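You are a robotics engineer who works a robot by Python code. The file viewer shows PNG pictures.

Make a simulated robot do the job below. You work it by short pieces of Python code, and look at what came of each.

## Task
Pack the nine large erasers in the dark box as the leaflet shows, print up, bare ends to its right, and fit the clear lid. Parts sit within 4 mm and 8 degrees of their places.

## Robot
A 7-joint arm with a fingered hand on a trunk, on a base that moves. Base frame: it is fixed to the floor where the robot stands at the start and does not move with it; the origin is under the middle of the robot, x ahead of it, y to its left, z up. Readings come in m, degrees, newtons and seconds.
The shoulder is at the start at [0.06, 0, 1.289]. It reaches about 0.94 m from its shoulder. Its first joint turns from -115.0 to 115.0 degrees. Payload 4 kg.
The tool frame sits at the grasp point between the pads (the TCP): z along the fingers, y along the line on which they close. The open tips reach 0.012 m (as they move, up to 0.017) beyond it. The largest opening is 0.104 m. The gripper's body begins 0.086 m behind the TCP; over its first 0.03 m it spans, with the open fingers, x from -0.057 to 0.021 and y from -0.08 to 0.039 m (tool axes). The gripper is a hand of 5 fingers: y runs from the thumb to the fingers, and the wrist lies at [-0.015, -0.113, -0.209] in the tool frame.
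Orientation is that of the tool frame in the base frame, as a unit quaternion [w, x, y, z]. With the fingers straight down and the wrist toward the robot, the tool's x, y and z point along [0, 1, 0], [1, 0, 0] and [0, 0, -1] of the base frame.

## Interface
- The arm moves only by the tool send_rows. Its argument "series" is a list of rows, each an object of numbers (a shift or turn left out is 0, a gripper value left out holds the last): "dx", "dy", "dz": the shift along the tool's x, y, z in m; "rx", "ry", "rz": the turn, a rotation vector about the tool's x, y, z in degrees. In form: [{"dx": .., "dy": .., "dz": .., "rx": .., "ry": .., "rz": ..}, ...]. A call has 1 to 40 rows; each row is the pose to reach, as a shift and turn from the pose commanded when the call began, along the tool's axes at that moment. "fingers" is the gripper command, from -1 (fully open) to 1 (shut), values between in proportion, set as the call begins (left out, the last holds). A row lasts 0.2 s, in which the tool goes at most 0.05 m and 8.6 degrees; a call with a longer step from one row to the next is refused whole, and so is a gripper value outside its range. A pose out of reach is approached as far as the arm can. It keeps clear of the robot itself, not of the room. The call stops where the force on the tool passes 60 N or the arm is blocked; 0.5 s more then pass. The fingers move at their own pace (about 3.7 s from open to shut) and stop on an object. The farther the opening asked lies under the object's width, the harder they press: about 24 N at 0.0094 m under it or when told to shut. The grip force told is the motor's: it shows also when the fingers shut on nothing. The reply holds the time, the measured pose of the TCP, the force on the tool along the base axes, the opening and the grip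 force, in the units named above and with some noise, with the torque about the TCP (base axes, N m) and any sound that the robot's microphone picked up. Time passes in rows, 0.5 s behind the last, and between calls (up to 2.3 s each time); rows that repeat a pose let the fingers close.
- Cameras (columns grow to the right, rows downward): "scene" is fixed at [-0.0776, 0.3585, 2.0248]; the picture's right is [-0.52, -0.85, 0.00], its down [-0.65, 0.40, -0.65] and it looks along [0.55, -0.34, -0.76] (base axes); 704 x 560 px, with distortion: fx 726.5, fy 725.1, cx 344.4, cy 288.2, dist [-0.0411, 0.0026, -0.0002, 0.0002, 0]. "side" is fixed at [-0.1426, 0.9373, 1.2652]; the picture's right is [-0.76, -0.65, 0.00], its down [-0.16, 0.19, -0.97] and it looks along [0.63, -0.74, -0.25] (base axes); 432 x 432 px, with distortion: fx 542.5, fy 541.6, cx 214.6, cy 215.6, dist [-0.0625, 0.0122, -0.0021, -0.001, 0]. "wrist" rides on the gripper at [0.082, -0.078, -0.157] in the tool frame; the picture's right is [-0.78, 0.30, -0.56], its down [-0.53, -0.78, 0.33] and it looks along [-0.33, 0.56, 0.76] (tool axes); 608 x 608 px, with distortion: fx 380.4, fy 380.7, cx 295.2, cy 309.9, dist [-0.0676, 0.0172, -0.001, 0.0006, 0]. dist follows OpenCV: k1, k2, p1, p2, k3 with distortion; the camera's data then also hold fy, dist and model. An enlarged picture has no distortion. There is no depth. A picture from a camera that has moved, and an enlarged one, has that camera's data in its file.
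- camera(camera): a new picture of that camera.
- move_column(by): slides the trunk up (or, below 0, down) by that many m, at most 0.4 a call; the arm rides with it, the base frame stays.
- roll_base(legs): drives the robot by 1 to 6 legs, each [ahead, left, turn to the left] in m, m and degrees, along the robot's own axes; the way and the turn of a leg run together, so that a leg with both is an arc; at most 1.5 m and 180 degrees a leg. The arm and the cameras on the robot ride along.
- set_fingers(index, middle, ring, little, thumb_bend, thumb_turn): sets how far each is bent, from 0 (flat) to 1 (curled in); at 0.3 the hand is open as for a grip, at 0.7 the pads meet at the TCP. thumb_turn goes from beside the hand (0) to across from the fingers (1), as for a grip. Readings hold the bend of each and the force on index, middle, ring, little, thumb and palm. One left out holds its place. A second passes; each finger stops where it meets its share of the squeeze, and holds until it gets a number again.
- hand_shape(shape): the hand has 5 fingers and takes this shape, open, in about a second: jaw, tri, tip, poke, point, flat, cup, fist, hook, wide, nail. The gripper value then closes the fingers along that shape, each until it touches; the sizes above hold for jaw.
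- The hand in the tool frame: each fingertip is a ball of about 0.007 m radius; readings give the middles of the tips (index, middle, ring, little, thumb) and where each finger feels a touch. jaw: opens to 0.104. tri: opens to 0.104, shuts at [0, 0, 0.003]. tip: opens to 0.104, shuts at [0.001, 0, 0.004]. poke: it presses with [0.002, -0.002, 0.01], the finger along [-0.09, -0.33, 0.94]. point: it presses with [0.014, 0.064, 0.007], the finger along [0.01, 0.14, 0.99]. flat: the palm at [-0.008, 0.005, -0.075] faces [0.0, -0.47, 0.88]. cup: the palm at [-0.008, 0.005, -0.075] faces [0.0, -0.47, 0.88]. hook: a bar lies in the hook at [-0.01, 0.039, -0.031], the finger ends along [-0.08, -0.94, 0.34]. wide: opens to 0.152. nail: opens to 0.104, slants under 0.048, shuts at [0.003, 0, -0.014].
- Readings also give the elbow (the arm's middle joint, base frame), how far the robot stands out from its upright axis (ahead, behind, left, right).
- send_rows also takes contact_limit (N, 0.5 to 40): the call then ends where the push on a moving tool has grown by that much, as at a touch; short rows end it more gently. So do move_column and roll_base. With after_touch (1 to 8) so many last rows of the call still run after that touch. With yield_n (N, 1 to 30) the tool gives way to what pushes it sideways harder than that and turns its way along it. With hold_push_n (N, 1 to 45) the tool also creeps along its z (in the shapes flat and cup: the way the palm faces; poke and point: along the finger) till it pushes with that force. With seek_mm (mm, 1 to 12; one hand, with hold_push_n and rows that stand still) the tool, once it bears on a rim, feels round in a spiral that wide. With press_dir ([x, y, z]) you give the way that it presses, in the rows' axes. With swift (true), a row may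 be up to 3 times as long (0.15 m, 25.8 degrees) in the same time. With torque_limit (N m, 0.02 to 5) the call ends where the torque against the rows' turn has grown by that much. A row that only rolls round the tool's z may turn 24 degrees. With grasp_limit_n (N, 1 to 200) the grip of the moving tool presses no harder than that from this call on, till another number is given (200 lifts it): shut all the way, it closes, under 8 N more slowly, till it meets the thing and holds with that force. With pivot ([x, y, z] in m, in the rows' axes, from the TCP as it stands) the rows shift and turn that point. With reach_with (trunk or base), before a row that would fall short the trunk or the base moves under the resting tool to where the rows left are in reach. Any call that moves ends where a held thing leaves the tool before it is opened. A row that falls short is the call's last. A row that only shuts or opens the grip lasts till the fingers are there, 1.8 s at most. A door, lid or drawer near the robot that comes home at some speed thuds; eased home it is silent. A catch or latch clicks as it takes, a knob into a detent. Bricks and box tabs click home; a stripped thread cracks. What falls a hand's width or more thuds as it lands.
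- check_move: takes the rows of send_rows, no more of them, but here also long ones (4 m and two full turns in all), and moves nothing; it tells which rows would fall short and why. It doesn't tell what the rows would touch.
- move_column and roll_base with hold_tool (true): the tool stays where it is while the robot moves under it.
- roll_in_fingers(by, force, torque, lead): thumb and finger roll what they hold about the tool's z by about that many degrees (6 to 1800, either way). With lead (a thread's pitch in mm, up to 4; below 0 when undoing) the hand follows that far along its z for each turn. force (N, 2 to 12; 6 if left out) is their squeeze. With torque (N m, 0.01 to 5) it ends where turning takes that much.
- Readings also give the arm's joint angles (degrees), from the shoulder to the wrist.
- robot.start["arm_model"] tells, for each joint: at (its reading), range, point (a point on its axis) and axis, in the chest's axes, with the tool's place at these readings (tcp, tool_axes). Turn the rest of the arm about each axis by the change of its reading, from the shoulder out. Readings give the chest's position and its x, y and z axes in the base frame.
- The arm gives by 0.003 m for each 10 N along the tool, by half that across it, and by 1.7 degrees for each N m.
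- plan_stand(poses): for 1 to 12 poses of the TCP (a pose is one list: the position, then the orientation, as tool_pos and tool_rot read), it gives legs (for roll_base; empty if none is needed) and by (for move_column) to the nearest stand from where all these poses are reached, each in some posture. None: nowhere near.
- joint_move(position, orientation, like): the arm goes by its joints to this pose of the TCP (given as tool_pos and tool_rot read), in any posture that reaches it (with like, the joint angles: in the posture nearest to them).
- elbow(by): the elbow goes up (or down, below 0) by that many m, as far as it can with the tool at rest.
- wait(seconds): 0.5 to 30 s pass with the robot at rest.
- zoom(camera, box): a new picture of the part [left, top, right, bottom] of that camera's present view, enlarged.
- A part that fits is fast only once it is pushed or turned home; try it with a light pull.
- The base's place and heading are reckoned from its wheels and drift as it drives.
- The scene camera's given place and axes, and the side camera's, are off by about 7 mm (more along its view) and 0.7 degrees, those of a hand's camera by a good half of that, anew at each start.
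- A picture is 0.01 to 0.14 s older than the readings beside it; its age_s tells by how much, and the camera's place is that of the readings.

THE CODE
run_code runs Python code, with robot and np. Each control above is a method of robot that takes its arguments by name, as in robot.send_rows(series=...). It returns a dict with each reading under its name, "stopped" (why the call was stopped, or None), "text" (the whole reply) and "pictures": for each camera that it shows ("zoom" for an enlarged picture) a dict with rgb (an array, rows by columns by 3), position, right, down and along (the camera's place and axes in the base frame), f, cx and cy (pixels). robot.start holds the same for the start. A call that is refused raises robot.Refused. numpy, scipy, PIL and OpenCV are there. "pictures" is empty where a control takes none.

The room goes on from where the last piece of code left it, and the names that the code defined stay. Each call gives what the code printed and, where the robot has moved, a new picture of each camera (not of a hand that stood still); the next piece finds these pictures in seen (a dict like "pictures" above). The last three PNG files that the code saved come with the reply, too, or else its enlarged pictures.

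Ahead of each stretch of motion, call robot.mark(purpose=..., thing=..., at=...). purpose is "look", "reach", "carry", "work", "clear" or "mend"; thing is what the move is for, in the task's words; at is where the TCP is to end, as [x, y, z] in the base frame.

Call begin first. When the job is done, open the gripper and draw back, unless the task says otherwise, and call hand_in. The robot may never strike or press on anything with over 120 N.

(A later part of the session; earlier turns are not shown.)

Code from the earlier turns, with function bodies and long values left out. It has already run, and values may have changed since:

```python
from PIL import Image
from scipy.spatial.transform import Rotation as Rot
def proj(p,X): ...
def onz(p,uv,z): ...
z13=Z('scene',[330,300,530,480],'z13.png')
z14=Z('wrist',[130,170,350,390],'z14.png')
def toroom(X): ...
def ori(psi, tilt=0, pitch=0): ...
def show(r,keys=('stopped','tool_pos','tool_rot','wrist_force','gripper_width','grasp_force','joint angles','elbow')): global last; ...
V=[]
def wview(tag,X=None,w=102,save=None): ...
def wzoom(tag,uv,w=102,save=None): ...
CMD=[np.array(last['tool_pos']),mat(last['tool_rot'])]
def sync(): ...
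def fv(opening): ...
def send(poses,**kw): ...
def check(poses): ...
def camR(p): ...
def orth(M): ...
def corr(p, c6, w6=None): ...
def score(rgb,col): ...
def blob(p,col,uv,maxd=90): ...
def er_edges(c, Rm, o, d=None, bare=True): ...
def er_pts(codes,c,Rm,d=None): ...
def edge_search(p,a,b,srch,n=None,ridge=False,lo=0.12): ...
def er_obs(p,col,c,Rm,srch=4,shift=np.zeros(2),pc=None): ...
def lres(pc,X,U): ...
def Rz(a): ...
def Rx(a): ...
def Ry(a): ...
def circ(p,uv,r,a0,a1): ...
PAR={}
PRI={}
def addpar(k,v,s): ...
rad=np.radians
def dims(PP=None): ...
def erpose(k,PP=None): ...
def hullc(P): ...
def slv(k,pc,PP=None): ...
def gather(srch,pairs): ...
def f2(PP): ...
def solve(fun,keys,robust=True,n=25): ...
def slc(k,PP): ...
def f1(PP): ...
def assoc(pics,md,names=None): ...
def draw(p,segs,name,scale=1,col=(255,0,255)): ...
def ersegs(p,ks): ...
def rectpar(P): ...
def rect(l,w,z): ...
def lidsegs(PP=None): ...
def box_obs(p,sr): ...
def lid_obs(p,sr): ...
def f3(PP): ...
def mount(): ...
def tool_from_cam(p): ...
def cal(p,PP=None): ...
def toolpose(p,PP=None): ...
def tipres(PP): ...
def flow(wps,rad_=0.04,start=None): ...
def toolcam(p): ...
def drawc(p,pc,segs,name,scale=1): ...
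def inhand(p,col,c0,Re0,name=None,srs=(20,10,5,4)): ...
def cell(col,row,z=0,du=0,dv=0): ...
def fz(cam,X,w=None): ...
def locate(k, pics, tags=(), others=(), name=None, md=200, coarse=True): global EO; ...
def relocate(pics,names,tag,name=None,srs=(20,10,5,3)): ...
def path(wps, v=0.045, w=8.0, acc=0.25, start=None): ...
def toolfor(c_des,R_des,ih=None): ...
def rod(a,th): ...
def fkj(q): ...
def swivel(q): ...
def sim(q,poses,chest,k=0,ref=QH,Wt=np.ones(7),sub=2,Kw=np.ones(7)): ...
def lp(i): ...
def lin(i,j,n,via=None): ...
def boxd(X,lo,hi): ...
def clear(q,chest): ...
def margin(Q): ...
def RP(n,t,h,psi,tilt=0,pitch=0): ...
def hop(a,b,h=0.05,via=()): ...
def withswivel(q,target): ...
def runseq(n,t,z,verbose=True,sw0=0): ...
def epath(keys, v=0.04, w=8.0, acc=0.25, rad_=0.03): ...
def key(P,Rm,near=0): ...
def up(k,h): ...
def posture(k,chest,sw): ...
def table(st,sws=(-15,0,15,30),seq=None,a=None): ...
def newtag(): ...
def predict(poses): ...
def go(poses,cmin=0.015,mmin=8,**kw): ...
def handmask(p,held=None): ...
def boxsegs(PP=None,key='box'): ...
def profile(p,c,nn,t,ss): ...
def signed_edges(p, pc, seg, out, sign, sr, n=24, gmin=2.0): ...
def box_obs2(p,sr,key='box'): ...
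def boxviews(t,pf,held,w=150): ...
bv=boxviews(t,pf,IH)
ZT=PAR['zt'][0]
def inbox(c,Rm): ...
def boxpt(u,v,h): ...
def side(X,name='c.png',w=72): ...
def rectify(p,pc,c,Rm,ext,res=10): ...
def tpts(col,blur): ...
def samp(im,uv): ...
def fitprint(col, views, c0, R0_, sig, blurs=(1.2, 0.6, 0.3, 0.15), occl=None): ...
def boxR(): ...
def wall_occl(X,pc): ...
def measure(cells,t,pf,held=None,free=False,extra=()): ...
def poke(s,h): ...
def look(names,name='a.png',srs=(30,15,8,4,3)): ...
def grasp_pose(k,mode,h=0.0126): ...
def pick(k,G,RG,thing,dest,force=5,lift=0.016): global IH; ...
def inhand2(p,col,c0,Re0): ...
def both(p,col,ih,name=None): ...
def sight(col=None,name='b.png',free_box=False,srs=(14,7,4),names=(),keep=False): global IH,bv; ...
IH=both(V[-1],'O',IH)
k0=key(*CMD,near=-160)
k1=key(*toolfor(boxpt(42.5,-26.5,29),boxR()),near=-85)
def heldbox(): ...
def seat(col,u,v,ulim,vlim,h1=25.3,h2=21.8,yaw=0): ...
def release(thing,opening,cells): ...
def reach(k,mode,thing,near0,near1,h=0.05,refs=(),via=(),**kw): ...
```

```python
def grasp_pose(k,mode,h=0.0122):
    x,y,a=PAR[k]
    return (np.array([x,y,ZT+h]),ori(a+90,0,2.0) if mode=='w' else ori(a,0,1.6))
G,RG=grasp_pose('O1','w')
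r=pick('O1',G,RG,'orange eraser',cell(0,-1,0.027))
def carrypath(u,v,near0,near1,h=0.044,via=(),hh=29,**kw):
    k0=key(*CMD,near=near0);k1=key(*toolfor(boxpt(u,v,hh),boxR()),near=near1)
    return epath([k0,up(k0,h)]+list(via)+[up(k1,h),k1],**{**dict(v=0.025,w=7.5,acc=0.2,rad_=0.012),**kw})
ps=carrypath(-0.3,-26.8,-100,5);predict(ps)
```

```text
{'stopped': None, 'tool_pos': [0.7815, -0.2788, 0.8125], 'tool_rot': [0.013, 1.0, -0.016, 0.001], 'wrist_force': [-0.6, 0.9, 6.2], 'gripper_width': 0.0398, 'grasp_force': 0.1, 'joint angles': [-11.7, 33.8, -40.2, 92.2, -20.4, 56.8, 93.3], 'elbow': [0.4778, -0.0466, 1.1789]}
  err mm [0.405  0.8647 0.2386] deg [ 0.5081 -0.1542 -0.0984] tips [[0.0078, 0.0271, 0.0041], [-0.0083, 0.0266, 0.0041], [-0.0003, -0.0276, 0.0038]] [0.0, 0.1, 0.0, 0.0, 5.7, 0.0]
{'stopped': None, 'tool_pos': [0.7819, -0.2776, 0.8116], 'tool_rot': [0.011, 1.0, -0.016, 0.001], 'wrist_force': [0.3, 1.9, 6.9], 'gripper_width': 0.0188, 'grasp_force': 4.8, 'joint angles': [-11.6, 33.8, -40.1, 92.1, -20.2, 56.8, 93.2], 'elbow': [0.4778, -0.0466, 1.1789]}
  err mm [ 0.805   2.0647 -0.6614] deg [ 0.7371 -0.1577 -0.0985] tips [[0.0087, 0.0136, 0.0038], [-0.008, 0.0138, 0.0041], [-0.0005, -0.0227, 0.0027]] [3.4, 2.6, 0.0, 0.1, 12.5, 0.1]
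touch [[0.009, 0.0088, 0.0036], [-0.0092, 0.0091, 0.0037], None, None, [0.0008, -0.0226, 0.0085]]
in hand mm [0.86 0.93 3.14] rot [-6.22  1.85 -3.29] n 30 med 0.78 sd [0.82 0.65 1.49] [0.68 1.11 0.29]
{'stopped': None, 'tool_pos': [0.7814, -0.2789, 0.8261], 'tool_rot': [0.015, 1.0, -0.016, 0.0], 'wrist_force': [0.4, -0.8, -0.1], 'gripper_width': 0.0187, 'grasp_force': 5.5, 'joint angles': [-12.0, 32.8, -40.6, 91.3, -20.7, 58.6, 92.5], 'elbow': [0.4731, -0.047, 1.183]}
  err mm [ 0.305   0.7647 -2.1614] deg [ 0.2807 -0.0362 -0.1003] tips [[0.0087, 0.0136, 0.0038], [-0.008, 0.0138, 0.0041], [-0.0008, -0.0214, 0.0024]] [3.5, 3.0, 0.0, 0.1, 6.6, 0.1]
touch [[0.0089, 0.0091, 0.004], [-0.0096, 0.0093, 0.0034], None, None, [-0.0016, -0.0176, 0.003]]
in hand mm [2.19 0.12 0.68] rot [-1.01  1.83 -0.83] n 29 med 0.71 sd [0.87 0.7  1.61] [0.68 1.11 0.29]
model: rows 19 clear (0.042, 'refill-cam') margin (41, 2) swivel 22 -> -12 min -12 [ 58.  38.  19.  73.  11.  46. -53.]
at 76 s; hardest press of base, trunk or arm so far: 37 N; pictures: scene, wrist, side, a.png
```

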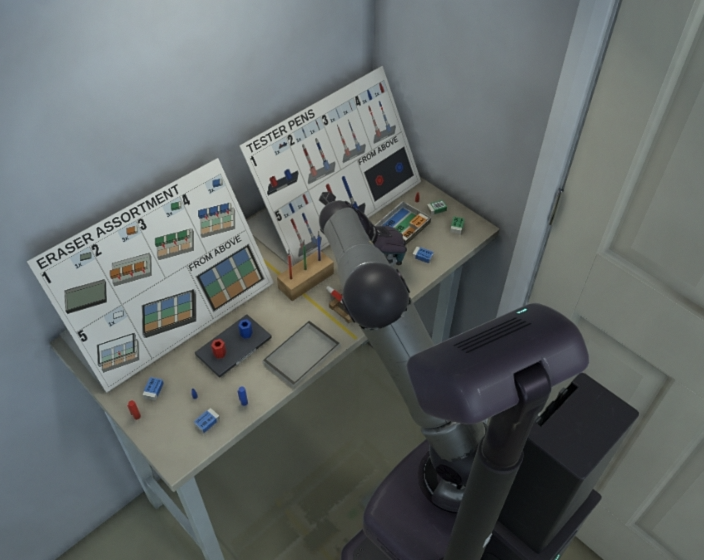

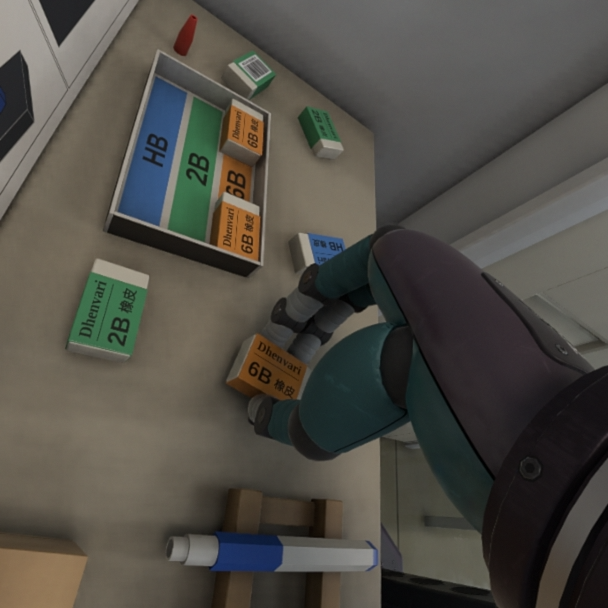

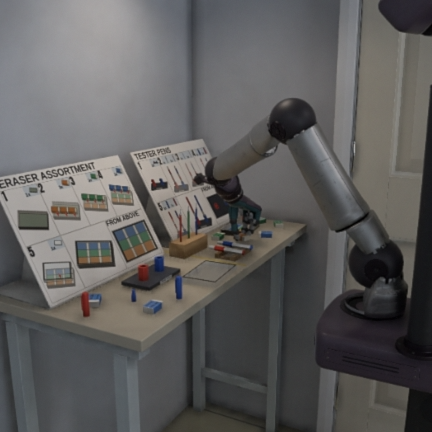

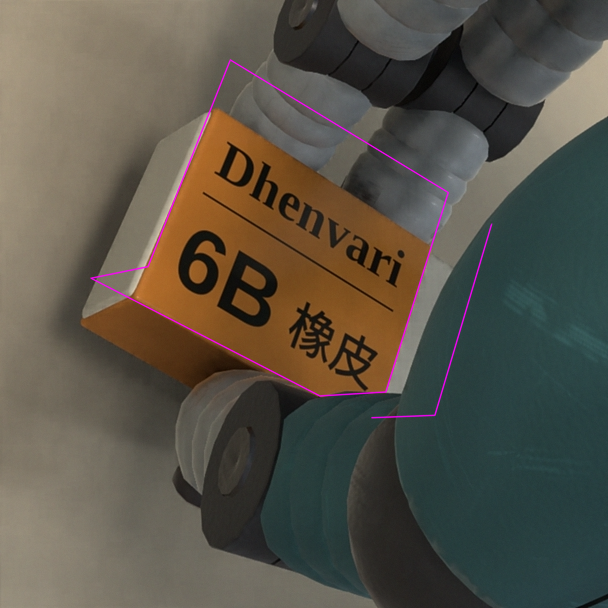

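```python
def grasp_pose(k,mode,h=0.0128):
    x,y,a=PAR[k]
    return (np.array([x,y,ZT+h]),ori(a+90,0,2.0) if mode=='w' else ori(a,0,1.6))
def ymid():
    T=np.array(last['fingertips']);return ((T[0,1]+T[1,1])/2+T[4,1])/2 if T[1,2]>-0.02 else (T[0,1]+T[4,1])/2
def pick(k,G,RG,thing,dest,force=5,lift=0.016):
    global IH
    r=send(path([(G,RG)],v=0.009,acc=0.5))
    r=send([(G,RG)],fingers=1,grasp_limit_n=force)
    robot.mark(purpose='carry',thing=thing,at=list(map(float,dest)))
    r=send(path([(G+[0,0,lift],RG)],v=0.008,acc=0.5));print('touch',r.get('touch'))
    c,Re=erpose(k);c0=RG.T@(c-G);c0[1]=ymid();t=newtag();IH=both(wzoom(t,(278,378),140),k[0],(c0,RG.T@Re),'a.png')
    return r
IH=both(V[-1],'O',(np.array([0,ymid(),0.005]),RG.T@erpose('O1')[1]),'c.png')
if abs(IH[0][2]-0.005)<0.002:
    r=go(carrypath(-0.3,-26.8,-100,5))
    t,pf=sight('O',srs=(20,14,7,4))
```

```text
in hand mm [-0.44 -4.36  5.24] rot [0.29 0.08 0.44] n 39 med 0.17 sd [0.18 0.18 0.33] [0.61 0.32 0.15]
  by print mm [-0.7  -4.12  5.57] rot [-0.59 -0.16 -0.14] rms 0.67
model: rows 20 clear (0.042, 'refill-cam') margin (39, 2) swivel 22 -> -22 min -22 [ 69.  41.  33.  74.  13.  46. -60.]
check: every row is in reach
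{'stopped': None, 'tool_pos': [0.8503, -0.3899, 0.8318], 'tool_rot': [0.008, 0.585, 0.811, 0.018], 'wrist_force': [0.7, 0.1, -0.9], 'gripper_width': 0.0187, 'grasp_force': 4.9, 'joint angles': [69.1, 41.3, 33.0, 74.2, 13.6, 45.3, -60.6], 'elbow': [0.4321, -0.3176, 1.15]}
  err mm [ 2.1169  0.6187 -2.8157] deg [ 0.5205 -0.0472  0.0603] tips [[0.0087, 0.0136, 0.0038], [-0.008, 0.0138, 0.0041], [-0.0008, -0.0214, 0.0024]] [3.6, 3.0, 0.0, 0.1, 6.6, 0.1]
in hand mm [-0.39 -4.43  5.11] rot [0.44 0.11 0.08] n 39 med 0.16 sd [0.17 0.17 0.32] [0.59 0.3  0.14]
  by print mm [-0.63 -4.21  5.39] rot [-0.55 -0.24 -0.17] rms 0.33
box fit [60, 49, 39] med 0.17 q75 0.24 [ 0.4 -0.3 -0.3  1.1 -1.8 -0.3] tool-cmd [ 1.7  0.9 -3.6]
held eraser in box [ -0.71 -24.96  25.54] [0.14 0.5  0.03]
at 80 s; hardest press of base, trunk or arm so far: 37 N; pictures: scene, wrist, side, c.png, a.png, b.png
```

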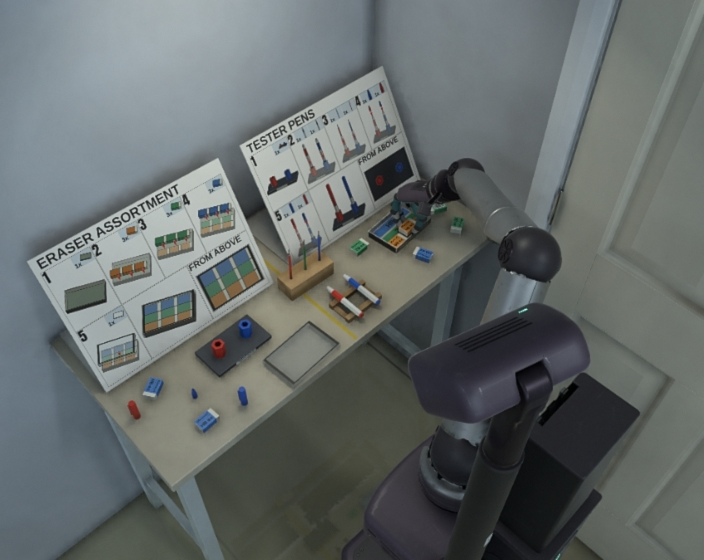

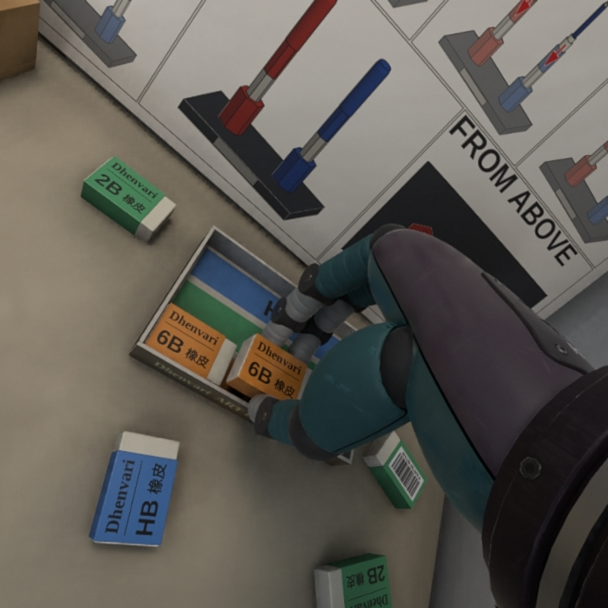

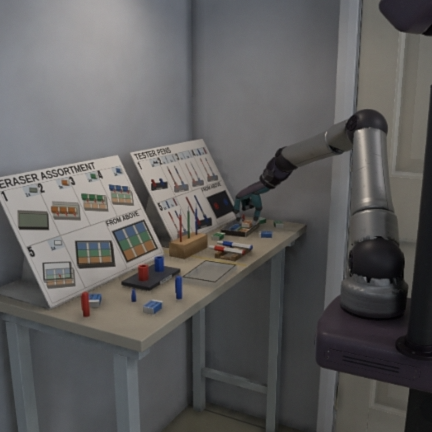

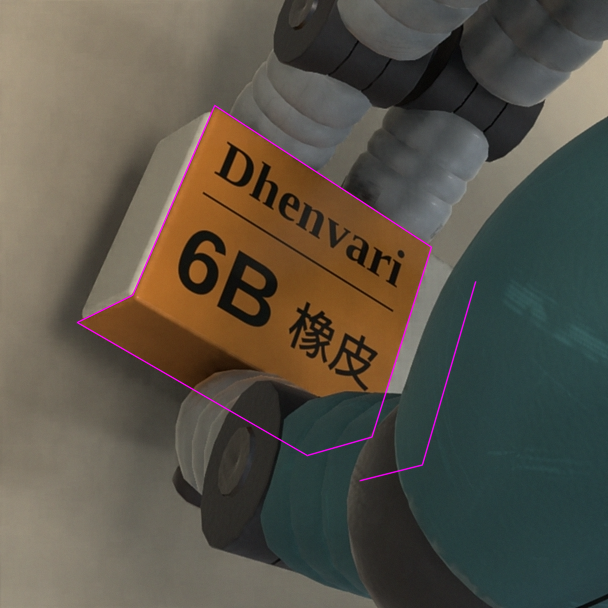

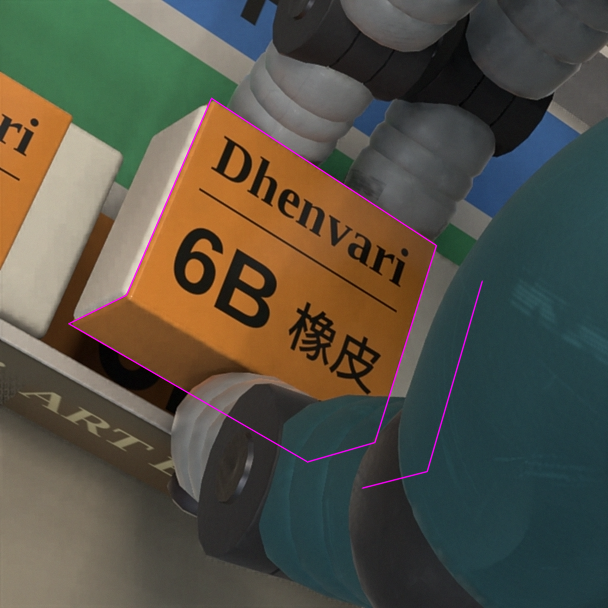

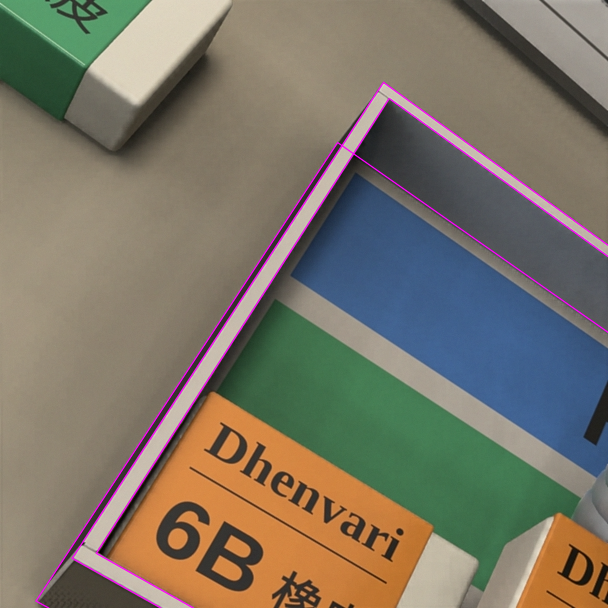

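```python
measure([(-1,-1)],t,pf,held=IH,free=True)
if seat('O',-0.3,-27.1,(-0.9,0.3),(-27.7,-26),h1=24.6,h2=23.0,yaw=0.3):
    t,pf=release('orange eraser',0.032,[(0,-1),(-1,-1)])
s1=fz('scene',cell(0,0,0.02));Image.fromarray(s1['rgb']).save('b.png')
```

```text
(-1, -1) [-43.13 -27.13   9.16] [ 0.   -0.03  0.35] rms 0.43
{'stopped': None, 'tool_pos': [0.8461, -0.391, 0.8304], 'tool_rot': [0.012, 0.585, 0.811, 0.014], 'wrist_force': [0.4, 0.2, -0.6], 'gripper_width': 0.0185, 'grasp_force': 5.0, 'joint angles': [70.1, 41.2, 34.4, 75.1, 12.1, 44.4, -60.1], 'elbow': [0.4265, -0.3214, 1.1516]}
  err mm [-1.8718 -0.3748  0.3274] deg [-0.1812  0.0057 -0.243 ] tips [[0.0087, 0.0136, 0.0038], [-0.008, 0.0138, 0.0041], [-0.001, -0.0225, 0.003]] [3.9, 3.0, 0.1, 0.0, 6.9, 0.1]
  by print mm [-0.67 -4.41  5.39] rot [-0.92  0.18 -0.49] rms 0.32
box fit [58, 30, 42] med 0.35 q75 0.47 [-3.2 -0.8  5.8  1.3 -0.6 -0. ] tool-cmd [-5.1 -1.1  5.8]
held eraser in box [ -0.88 -32.32  30.38] [ 0.01 -0.13  0.03]
{'stopped': None, 'tool_pos': [0.8513, -0.3904, 0.8288], 'tool_rot': [0.011, 0.581, 0.814, 0.015], 'wrist_force': [-1.6, 0.0, 5.0], 'gripper_width': 0.0186, 'grasp_force': 4.5, 'joint angles': [69.4, 42.0, 34.2, 74.1, 11.7, 44.6, -60.1], 'elbow': [0.4331, -0.3195, 1.1496]}
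  err mm [ 3.3282  0.2252 -1.2726] deg [-0.0317  0.0287  0.3326] tips [[0.0087, 0.0136, 0.0038], [-0.008, 0.0138, 0.0041], [-0.001, -0.0225, 0.003]] [3.8, 3.0, 0.0, 0.1, 11.7, 0.1]
  by print mm [-0.67 -4.51  5.39] rot [-1.05  0.19 -0.45] rms 0.31
box fit [58, 50, 43] med 0.16 q75 0.21 [ 0.1  0.6 -0.5  0.9 -1.6 -2.5] tool-cmd [ 2.8  1.1 -1.7]
held eraser in box [ -0.44 -24.05  22.94] [ 0.04 -0.17  0.43]
{'stopped': None, 'tool_pos': [0.849, -0.3908, 0.8291], 'tool_rot': [0.01, 0.581, 0.814, 0.013], 'wrist_force': [-0.3, 0.7, 1.7], 'gripper_width': 0.0185, 'grasp_force': 4.6, 'joint angles': [69.8, 41.8, 34.4, 74.5, 11.8, 44.6, -60.3], 'elbow': [0.4291, -0.3229, 1.1508]}
  err mm [ 1.0282 -0.1748 -0.9726] deg [-0.1509  0.2554  0.3318] tips [[0.0087, 0.0136, 0.0038], [-0.008, 0.0138, 0.0041], [-0.001, -0.0225, 0.003]] [4.0, 3.4, 0.0, 0.0, 9.0, 0.0]
  by print mm [-0.73 -4.37  5.39] rot [-0.95  0.17 -0.62] rms 0.32
box fit [58, 46, 43] med 0.16 q75 0.23 [-0.6  0.1 -0.   1.1 -2.  -2.2] tool-cmd [ 0.6  0.6 -2. ]
held eraser in box [ -0.69 -26.39  22.62] [-0.1  -0.12  0.49]
{'stopped': None, 'tool_pos': [0.8481, -0.3914, 0.8281], 'tool_rot': [0.01, 0.584, 0.812, 0.013], 'wrist_force': [0.1, 0.4, 2.3], 'gripper_width': 0.0185, 'grasp_force': 5.1, 'joint angles': [69.8, 41.8, 34.2, 74.7, 11.9, 44.5, -60.1], 'elbow': [0.4291, -0.3229, 1.1508]}
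  err mm [ 0.0175 -0.8924 -0.3726] deg [-0.1436  0.2581 -0.0809] tips [[0.0087, 0.0136, 0.0038], [-0.008, 0.0138, 0.0041], [-0.001, -0.0225, 0.003]] [3.9, 3.3, 0.1, 0.1, 8.8, 0.1]
  by print mm [-0.73 -4.38  5.41] rot [-0.99  0.16 -0.59] rms 0.32
box fit [58, 43, 43] med 0.18 q75 0.24 [ 0.3 -0.1 -0.8  1.1 -1.9 -0.1] tool-cmd [-0.2 -0.4 -1. ]
held eraser in box [ -0.04 -27.33  22.06] [-0.17 -0.04  0.17]
{'stopped': None, 'tool_pos': [0.8481, -0.3916, 0.8277], 'tool_rot': [0.011, 0.585, 0.811, 0.014], 'wrist_force': [-0.7, 0.0, 0.3], 'gripper_width': 0.0308, 'grasp_force': 0.1, 'joint angles': [69.8, 41.7, 34.2, 74.8, 11.9, 44.3, -60.0], 'elbow': [0.4291, -0.3229, 1.1508]}
  err mm [ 0.2499 -0.6541  0.1831] deg [-0.0212 -0.0478 -0.1116] tips [[0.0097, 0.0229, 0.0038], [-0.0089, 0.0226, 0.004], [-0.0002, -0.025, 0.0022]] [0.0, 0.1, 0.0, 0.0, 0.4, 0.0]
box fit [59, 51, 42] med 0.14 q75 0.22 [-0.3 -0.3 -0.9  1.1 -1.7 -0.3] tool-cmd [-0.6 -0.3 -0.5]
(0, -1) [ -0.94 -27.28   9.03] [0.13 0.04 1.02] rms 0.4
(-1, -1) [-43.22 -27.25   9.05] [ 0.06 -0.04  0.49] rms 0.43
at 86 s; hardest press of base, trunk or arm so far: 37 N; pictures: scene, wrist, side, a.png, b.png
```

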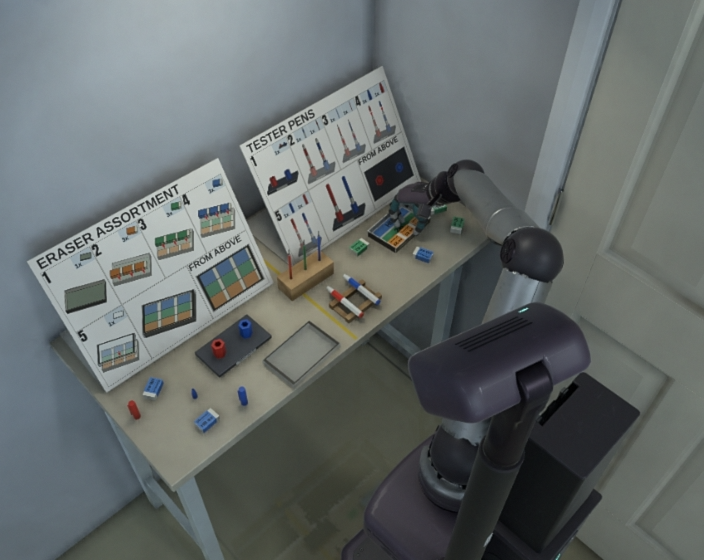

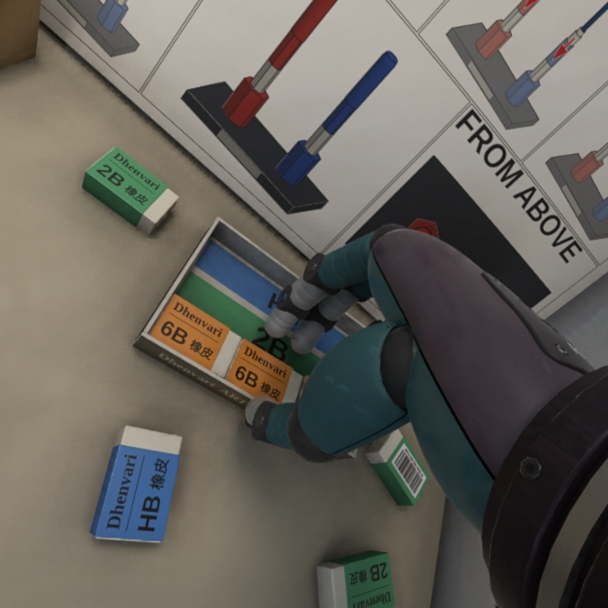

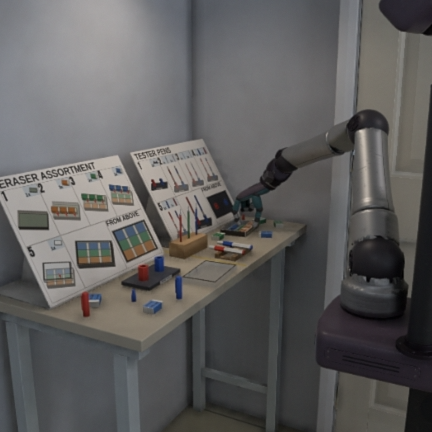

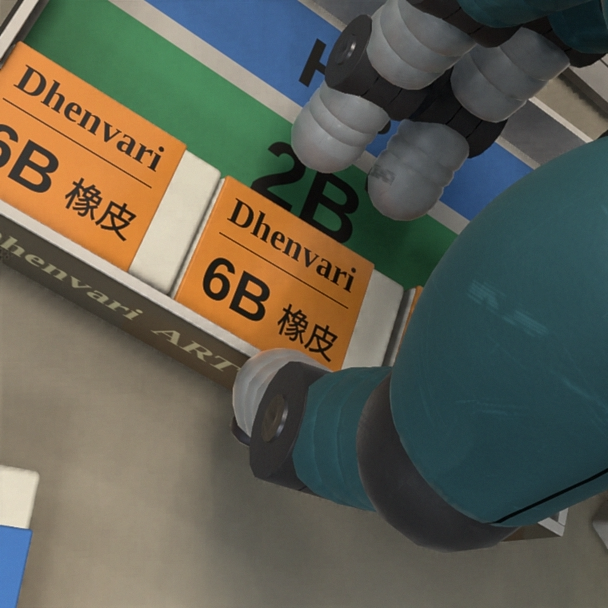

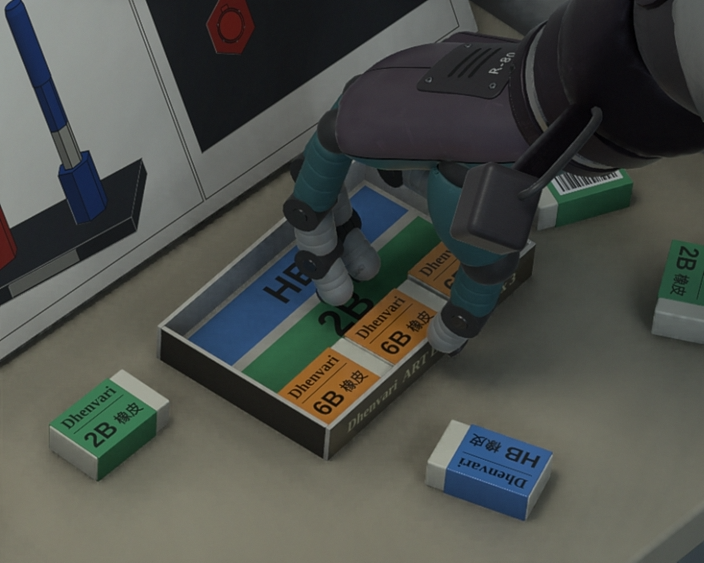

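```python
HC=9.1
print([toroom(onz(cal(p),uv,z))[1].round(4) for p,uv,z in [(z13,(388,270),0),(z13,(478,342),0),(z14,(267,438),0),(V[5],(607,252),ZT),(V[5],(520,605),ZT)]])
def sight(col=None,name='b.png',free_box=False,srs=(14,7,4),names=(),keep=False,lim=0.006):
    global IH,bv
    t=newtag();pf=wview(t)
    if col and not keep: IH=both(wzoom(t,(278,378),135),col,IH,'a.png')
    if col and keep: inhand2(wzoom(t,(278,378),135),col,*IH)
    bv=boxviews(t,pf,IH if col else None)
    pics=[wzoom(t,proj(cal(pf),erpose(k)[0])[0],140) for k in names]
    d0=CMD[0]-toolpose(pf)[0];b0=PAR['box'].copy();res=[]
    for d,ss in [(d0*0,(20,)+srs),(d0,srs),(d0/2,(26,)+srs)]+[(np.array(e)*0.0018,srs) for e in((1,0,0),(-1,0,0),(0,1,0),(0,-1,0))]:
        PAR[t]=np.r_[d,0,0,0.];PAR['box']=b0.copy()
        try:
            for sr in ss:
                B2=[(p,*box_obs2(p,sr)) for p in bv];eo=gather(sr,list(zip(pics,names)))
                def f(PP):
                    sg=boxsegs(PP);return np.concatenate([lres(cal(p,PP),sg[I],U) for p,I,U in B2 if len(I)]+[lres(cal(p,PP),er_pts(C,*erpose(k,PP),dims(PP)),U) for p,k,C,U in eo])/max(1,sr/4)
                r,sd_=solve(f,[t]+(['box'] if free_box else []),n=4)
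            res.append((int((np.abs(r)<0.9).sum()),PAR[t].copy(),PAR['box'].copy(),float(np.median(np.abs(r)))))
        except ValueError: pass
    n,PAR[t],PAR['box'],med=max(res,key=lambda x:x[0])
    P,Rm=toolpose(bv[0]);print('box fit',[x[0] for x in res],'med',round(med,2),(PAR[t]*1000).round(1),'tool-cmd',((P-CMD[0])*1000).round(1))
    if name: drawc(bv[0],cal(bv[0]),boxsegs()[4:],name)
    if col: print('held eraser in box',*[x.round(2) for x in inbox(P+Rm@IH[0],Rm@IH[1])])
    if np.linalg.norm(PAR[t][:3])>lim: raise RuntimeError('sight disagrees with the readings')
    CMD[0],CMD[1]=P,Rm
    return t,pf
PRI['box']=PAR['box'].copy();old=PAR['box'].copy()
t,pf=sight(None,name=None,free_box=True,names=('B1','G1'));print(PAR['box']-old)
G,RG,med=reach('G2','w','green eraser',5,-150,h=0.047,refs=['G3'])
```

```text
[np.float64(-0.7515), np.float64(-0.7519), np.float64(-0.7536), np.float64(-0.7424), np.float64(-0.7414)]
box fit [255, 255, 255, 255, 194, 208, 255] med 0.2 [ 1.2  0.1 -0.8  2.  -0.1  1.1] tool-cmd [1.5 0.3 0.1]
[0.0016 0.0004 0.0776]
model: rows 22 clear (0.019, 'wall-cam') margin (20, 6) swivel -23 -> 40 min -23 [ 26.  63. -44.  38.   0.  94.  98.]
check: every row is in reach
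{'stopped': None, 'tool_pos': [0.8042, -0.5044, 0.831], 'tool_rot': [0.017, 0.917, -0.398, -0.007], 'wrist_force': [0.2, 0.3, -0.8], 'gripper_width': 0.0392, 'grasp_force': 0.1, 'joint angles': [25.7, 62.8, -44.8, 38.2, 0.1, 93.8, 97.7], 'elbow': [0.6069, -0.1956, 1.0485]}
  err mm [-0.8647  0.3079  0.1386] deg [-0.102   0.0511  0.177 ] tips [[0.009, 0.0268, 0.0036], [-0.0087, 0.0272, 0.0041], [-0.0004, -0.0283, 0.0032]] [0.0, 0.0, 0.0, 0.0, 0.1, 0.0]
look [('G2', 42), ('G3', 57)] med 0.7 [-0.1 -0.2  1.  -1.8  4.8 -0.2] tool-cmd [-0.5 -0.9  1.3]
at 91 s; hardest press of base, trunk or arm so far: 37 N; pictures: scene, wrist, side, b.png
```

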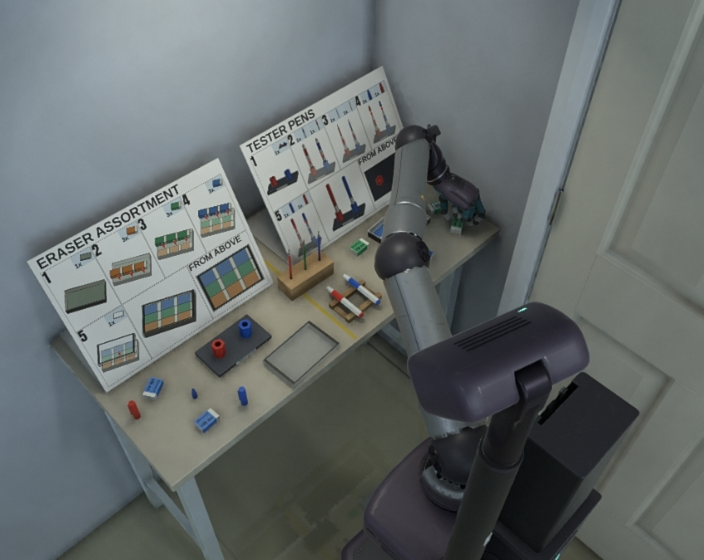

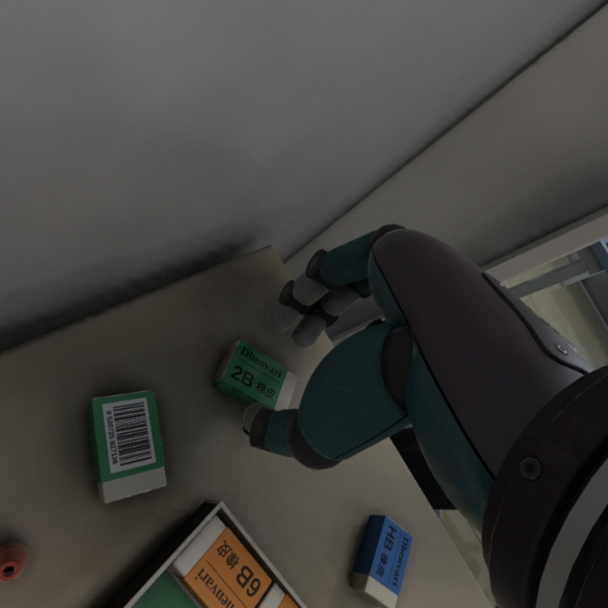

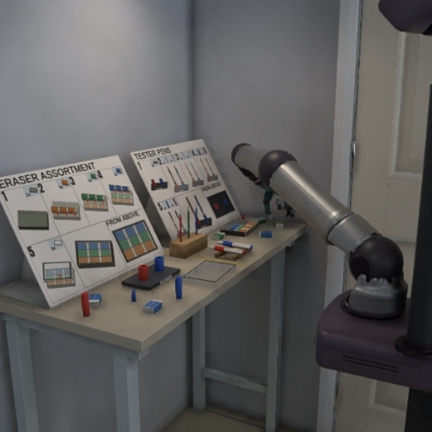

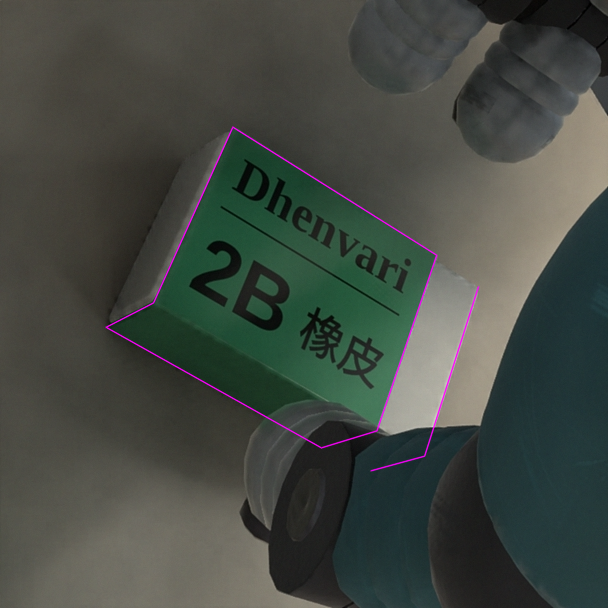

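```python
def pick(k,G,RG,thing,dest,force=5,lift=0.016,cz=0.0058):
    global IH
    r=send(path([(G+[0,0,0.0004],RG)],v=0.009,acc=0.5))
    c,Re=erpose(k);t=newtag();ih=both(wzoom(t,(278,378),140),k[0],(RG.T@(c-G),RG.T@Re))
    dz=float(np.clip(ih[0][2]-cz,-0.0015,0.002))
    if max(r['finger forces'])>1: dz=min(dz,-0.0004)
    G2=CMD[0]-[0,0,dz];print('height trim',round(dz*1000,2))
    r=send([(G2,RG),(G2,RG)] if abs(dz)>0.0003 else [tuple(CMD)],fingers=1,grasp_limit_n=force)
    if r['grasp_force']<force*0.7: r=send([tuple(CMD)]*2)
    robot.mark(purpose='carry',thing=thing,at=list(map(float,dest)))
    r=send(path([(G+[0,0,lift],RG)],v=0.008,acc=0.5));print('touch',r.get('touch'))
    c0=np.array([ih[0][0],ymid(),cz]);t=newtag();IH=both(wzoom(t,(278,378),140),k[0],(c0,ih[1]),'a.png')
    P,Rm=toolpose(V[-1]);CMD[0]=(CMD[0]+2*P)/3
    return r
r=pick('G2',G,RG,'green eraser',cell(1,0,0.027))
ps=carrypath(42.8,2.5,-150,5,hh=31);predict(ps)
```

```text
{'stopped': None, 'tool_pos': [0.8042, -0.5062, 0.8126], 'tool_rot': [0.014, 0.916, -0.4, -0.004], 'wrist_force': [-1.0, 1.0, 1.2], 'gripper_width': 0.0392, 'grasp_force': 0.1, 'joint angles': [25.2, 63.5, -44.4, 40.4, 0.7, 91.5, 99.2], 'elbow': [0.6077, -0.1925, 1.0471]}
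  err mm [-0.8647 -1.4921 -0.6614] deg [ 0.0724 -0.4044 -0.0758] tips [[0.009, 0.0268, 0.0036], [-0.0087, 0.0272, 0.0041], [-0.0004, -0.0283, 0.0032]] [0.0, 0.0, 0.1, 0.1, 1.6, 0.1]
in hand mm [ 0.47 -0.27  5.16] rot [-0.05  0.37 -0.04] n 53 med 0.18 sd [0.14 0.13 0.25] [0.46 0.26 0.14]
  by print mm [-0.22  0.32  5.93] rot [-0.42 -0.7   0.  ] rms 1.22
height trim -0.4
{'stopped': None, 'tool_pos': [0.8045, -0.5058, 0.8128], 'tool_rot': [0.013, 0.916, -0.401, -0.004], 'wrist_force': [0.4, -0.6, 2.4], 'gripper_width': 0.0219, 'grasp_force': 5.0, 'joint angles': [25.2, 63.5, -44.3, 40.3, 0.8, 91.6, 99.2], 'elbow': [0.6077, -0.1925, 1.0471]}
  err mm [-0.5647 -1.0921 -0.8614] deg [ 0.1766 -0.4519 -0.1816] tips [[0.0091, 0.0148, 0.0038], [-0.0086, 0.0165, 0.0039], [0.0, -0.0218, 0.0027]] [2.6, 1.8, 0.1, 0.1, 6.2, 0.0]
{'stopped': None, 'tool_pos': [0.8059, -0.5047, 0.827], 'tool_rot': [0.013, 0.916, -0.4, -0.004], 'wrist_force': [-0.5, 0.1, -0.7], 'gripper_width': 0.0216, 'grasp_force': 4.5, 'joint angles': [25.7, 63.0, -44.5, 38.3, 0.5, 93.6, 98.4], 'elbow': [0.6072, -0.1925, 1.0492]}
  err mm [ 0.8353  0.0079 -1.8614] deg [ 0.1775 -0.4502 -0.0766] tips [[0.0091, 0.0148, 0.0038], [-0.0086, 0.0165, 0.0039], [0.0, -0.0218, 0.0027]] [2.7, 2.0, 0.0, 0.0, 4.6, 0.1]
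touch [[0.0093, 0.0103, 0.0044], [-0.0096, 0.011, 0.0039], None, None, [0.001, -0.0159, 0.0027]]
in hand mm [-0.   -3.12  5.23] rot [-0.68  0.78 -2.29] n 39 med 0.16 sd [0.19 0.19 0.35] [0.54 0.32 0.14]
  by print mm [-0.67 -2.56  5.94] rot [-0.45 -0.56 -0.12] rms 1.15
model: rows 25 clear (0.019, 'wall-cam') margin (21, 6) swivel 40 -> -22 min -22 [ 63.  48.  29.  60.   9.  50. -55.]
at 95 s; hardest press of base, trunk or arm so far: 37 N; pictures: scene, wrist, side, a.png
```

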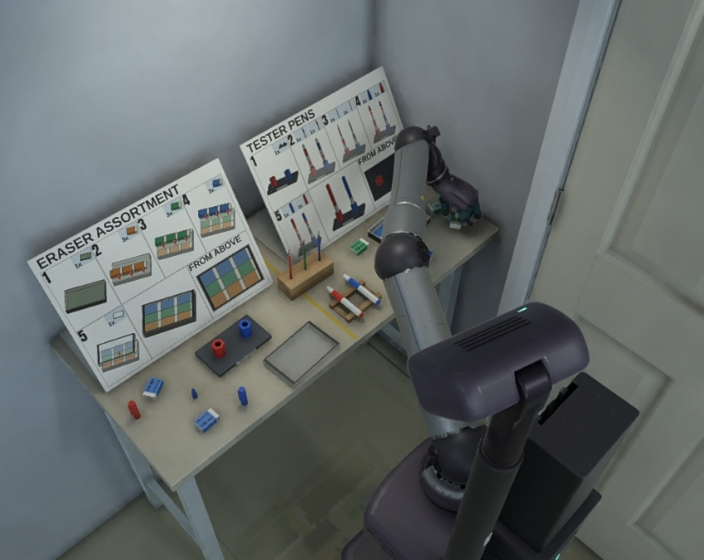

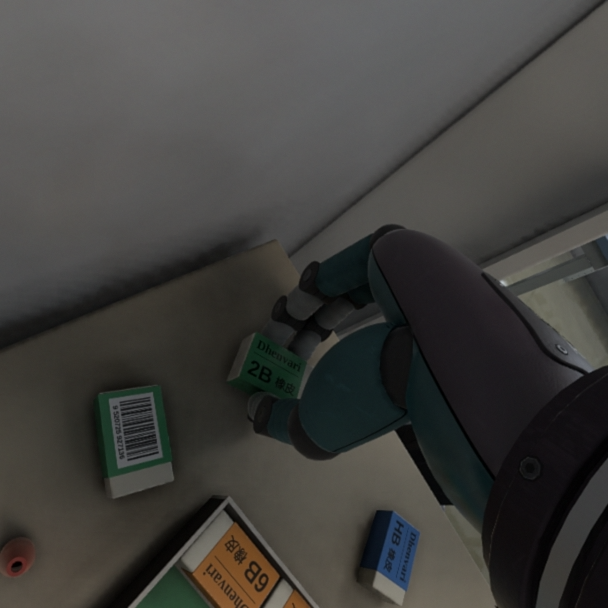

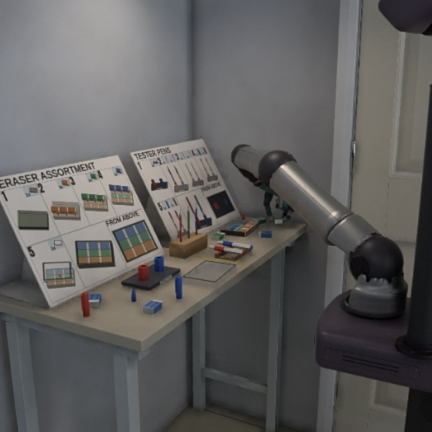

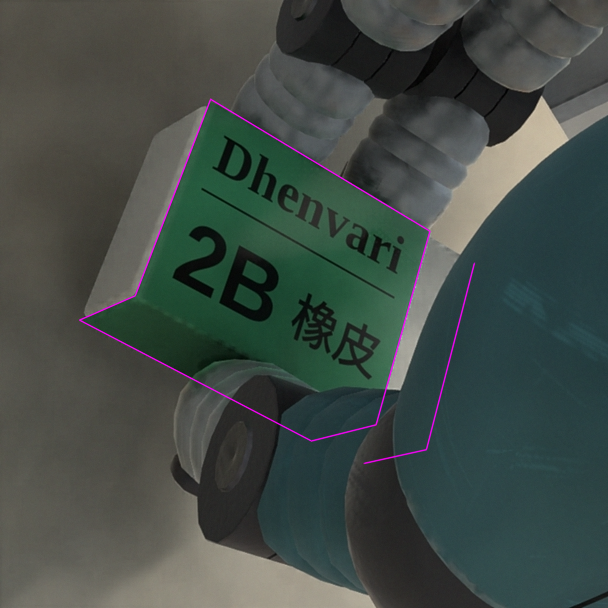

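```python
r=go(ps)
t,pf=sight('G');measure([(-1,-1),(0,-1)],t,pf,held=IH,free=True);side(cell(1,0,0.02));
```

```text
model: rows 25 clear (0.019, 'wall-cam') margin (21, 6) swivel 40 -> -22 min -22 [ 63.  48.  29.  60.   9.  50. -55.]
check: every row is in reach
{'stopped': None, 'tool_pos': [0.8889, -0.4235, 0.8375], 'tool_rot': [0.008, 0.607, 0.795, 0.006], 'wrist_force': [-0.6, 0.6, -0.7], 'gripper_width': 0.0203, 'grasp_force': 5.3, 'joint angles': [62.8, 47.3, 27.9, 60.5, 10.5, 49.9, -55.1], 'elbow': [0.4682, -0.3232, 1.1282]}
  err mm [-0.9811 -0.743   0.8139] deg [ 0.2087 -0.1994 -0.3664] tips [[0.009, 0.0156, 0.0046], [-0.0087, 0.0171, 0.0036], [-0.001, -0.021, 0.0025]] [2.2, 2.6, 0.1, 0.0, 4.9, 0.0]
in hand mm [-0.16 -2.73  5.31] rot [ 2.02 -1.96 -0.73] n 40 med 0.14 sd [0.17 0.18 0.32] [0.55 0.31 0.14]
  by print mm [-0.71 -2.16  5.97] rot [-0.48 -0.3  -0.25] rms 0.52
box fit [201, 201, 201, 201, 98, 201, 86] med 0.2 [ 0.8  0.8  1.2  1.4 -0.4  1.1] tool-cmd [-0.1  0.7  1.3]
held eraser in box [42.17  3.08 32.27] [-1.55 -1.88  0.46]
(-1, -1) [-43.17 -27.35   9.38] [-0.2   0.19  0.53] rms 1.09
(0, -1) [ -0.87 -27.42   9.39] [-0.08 -0.12  0.95] rms 0.55
at 100 s; hardest press of base, trunk or arm so far: 37 N; pictures: scene, wrist, side, a.png, b.png, c.png
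```

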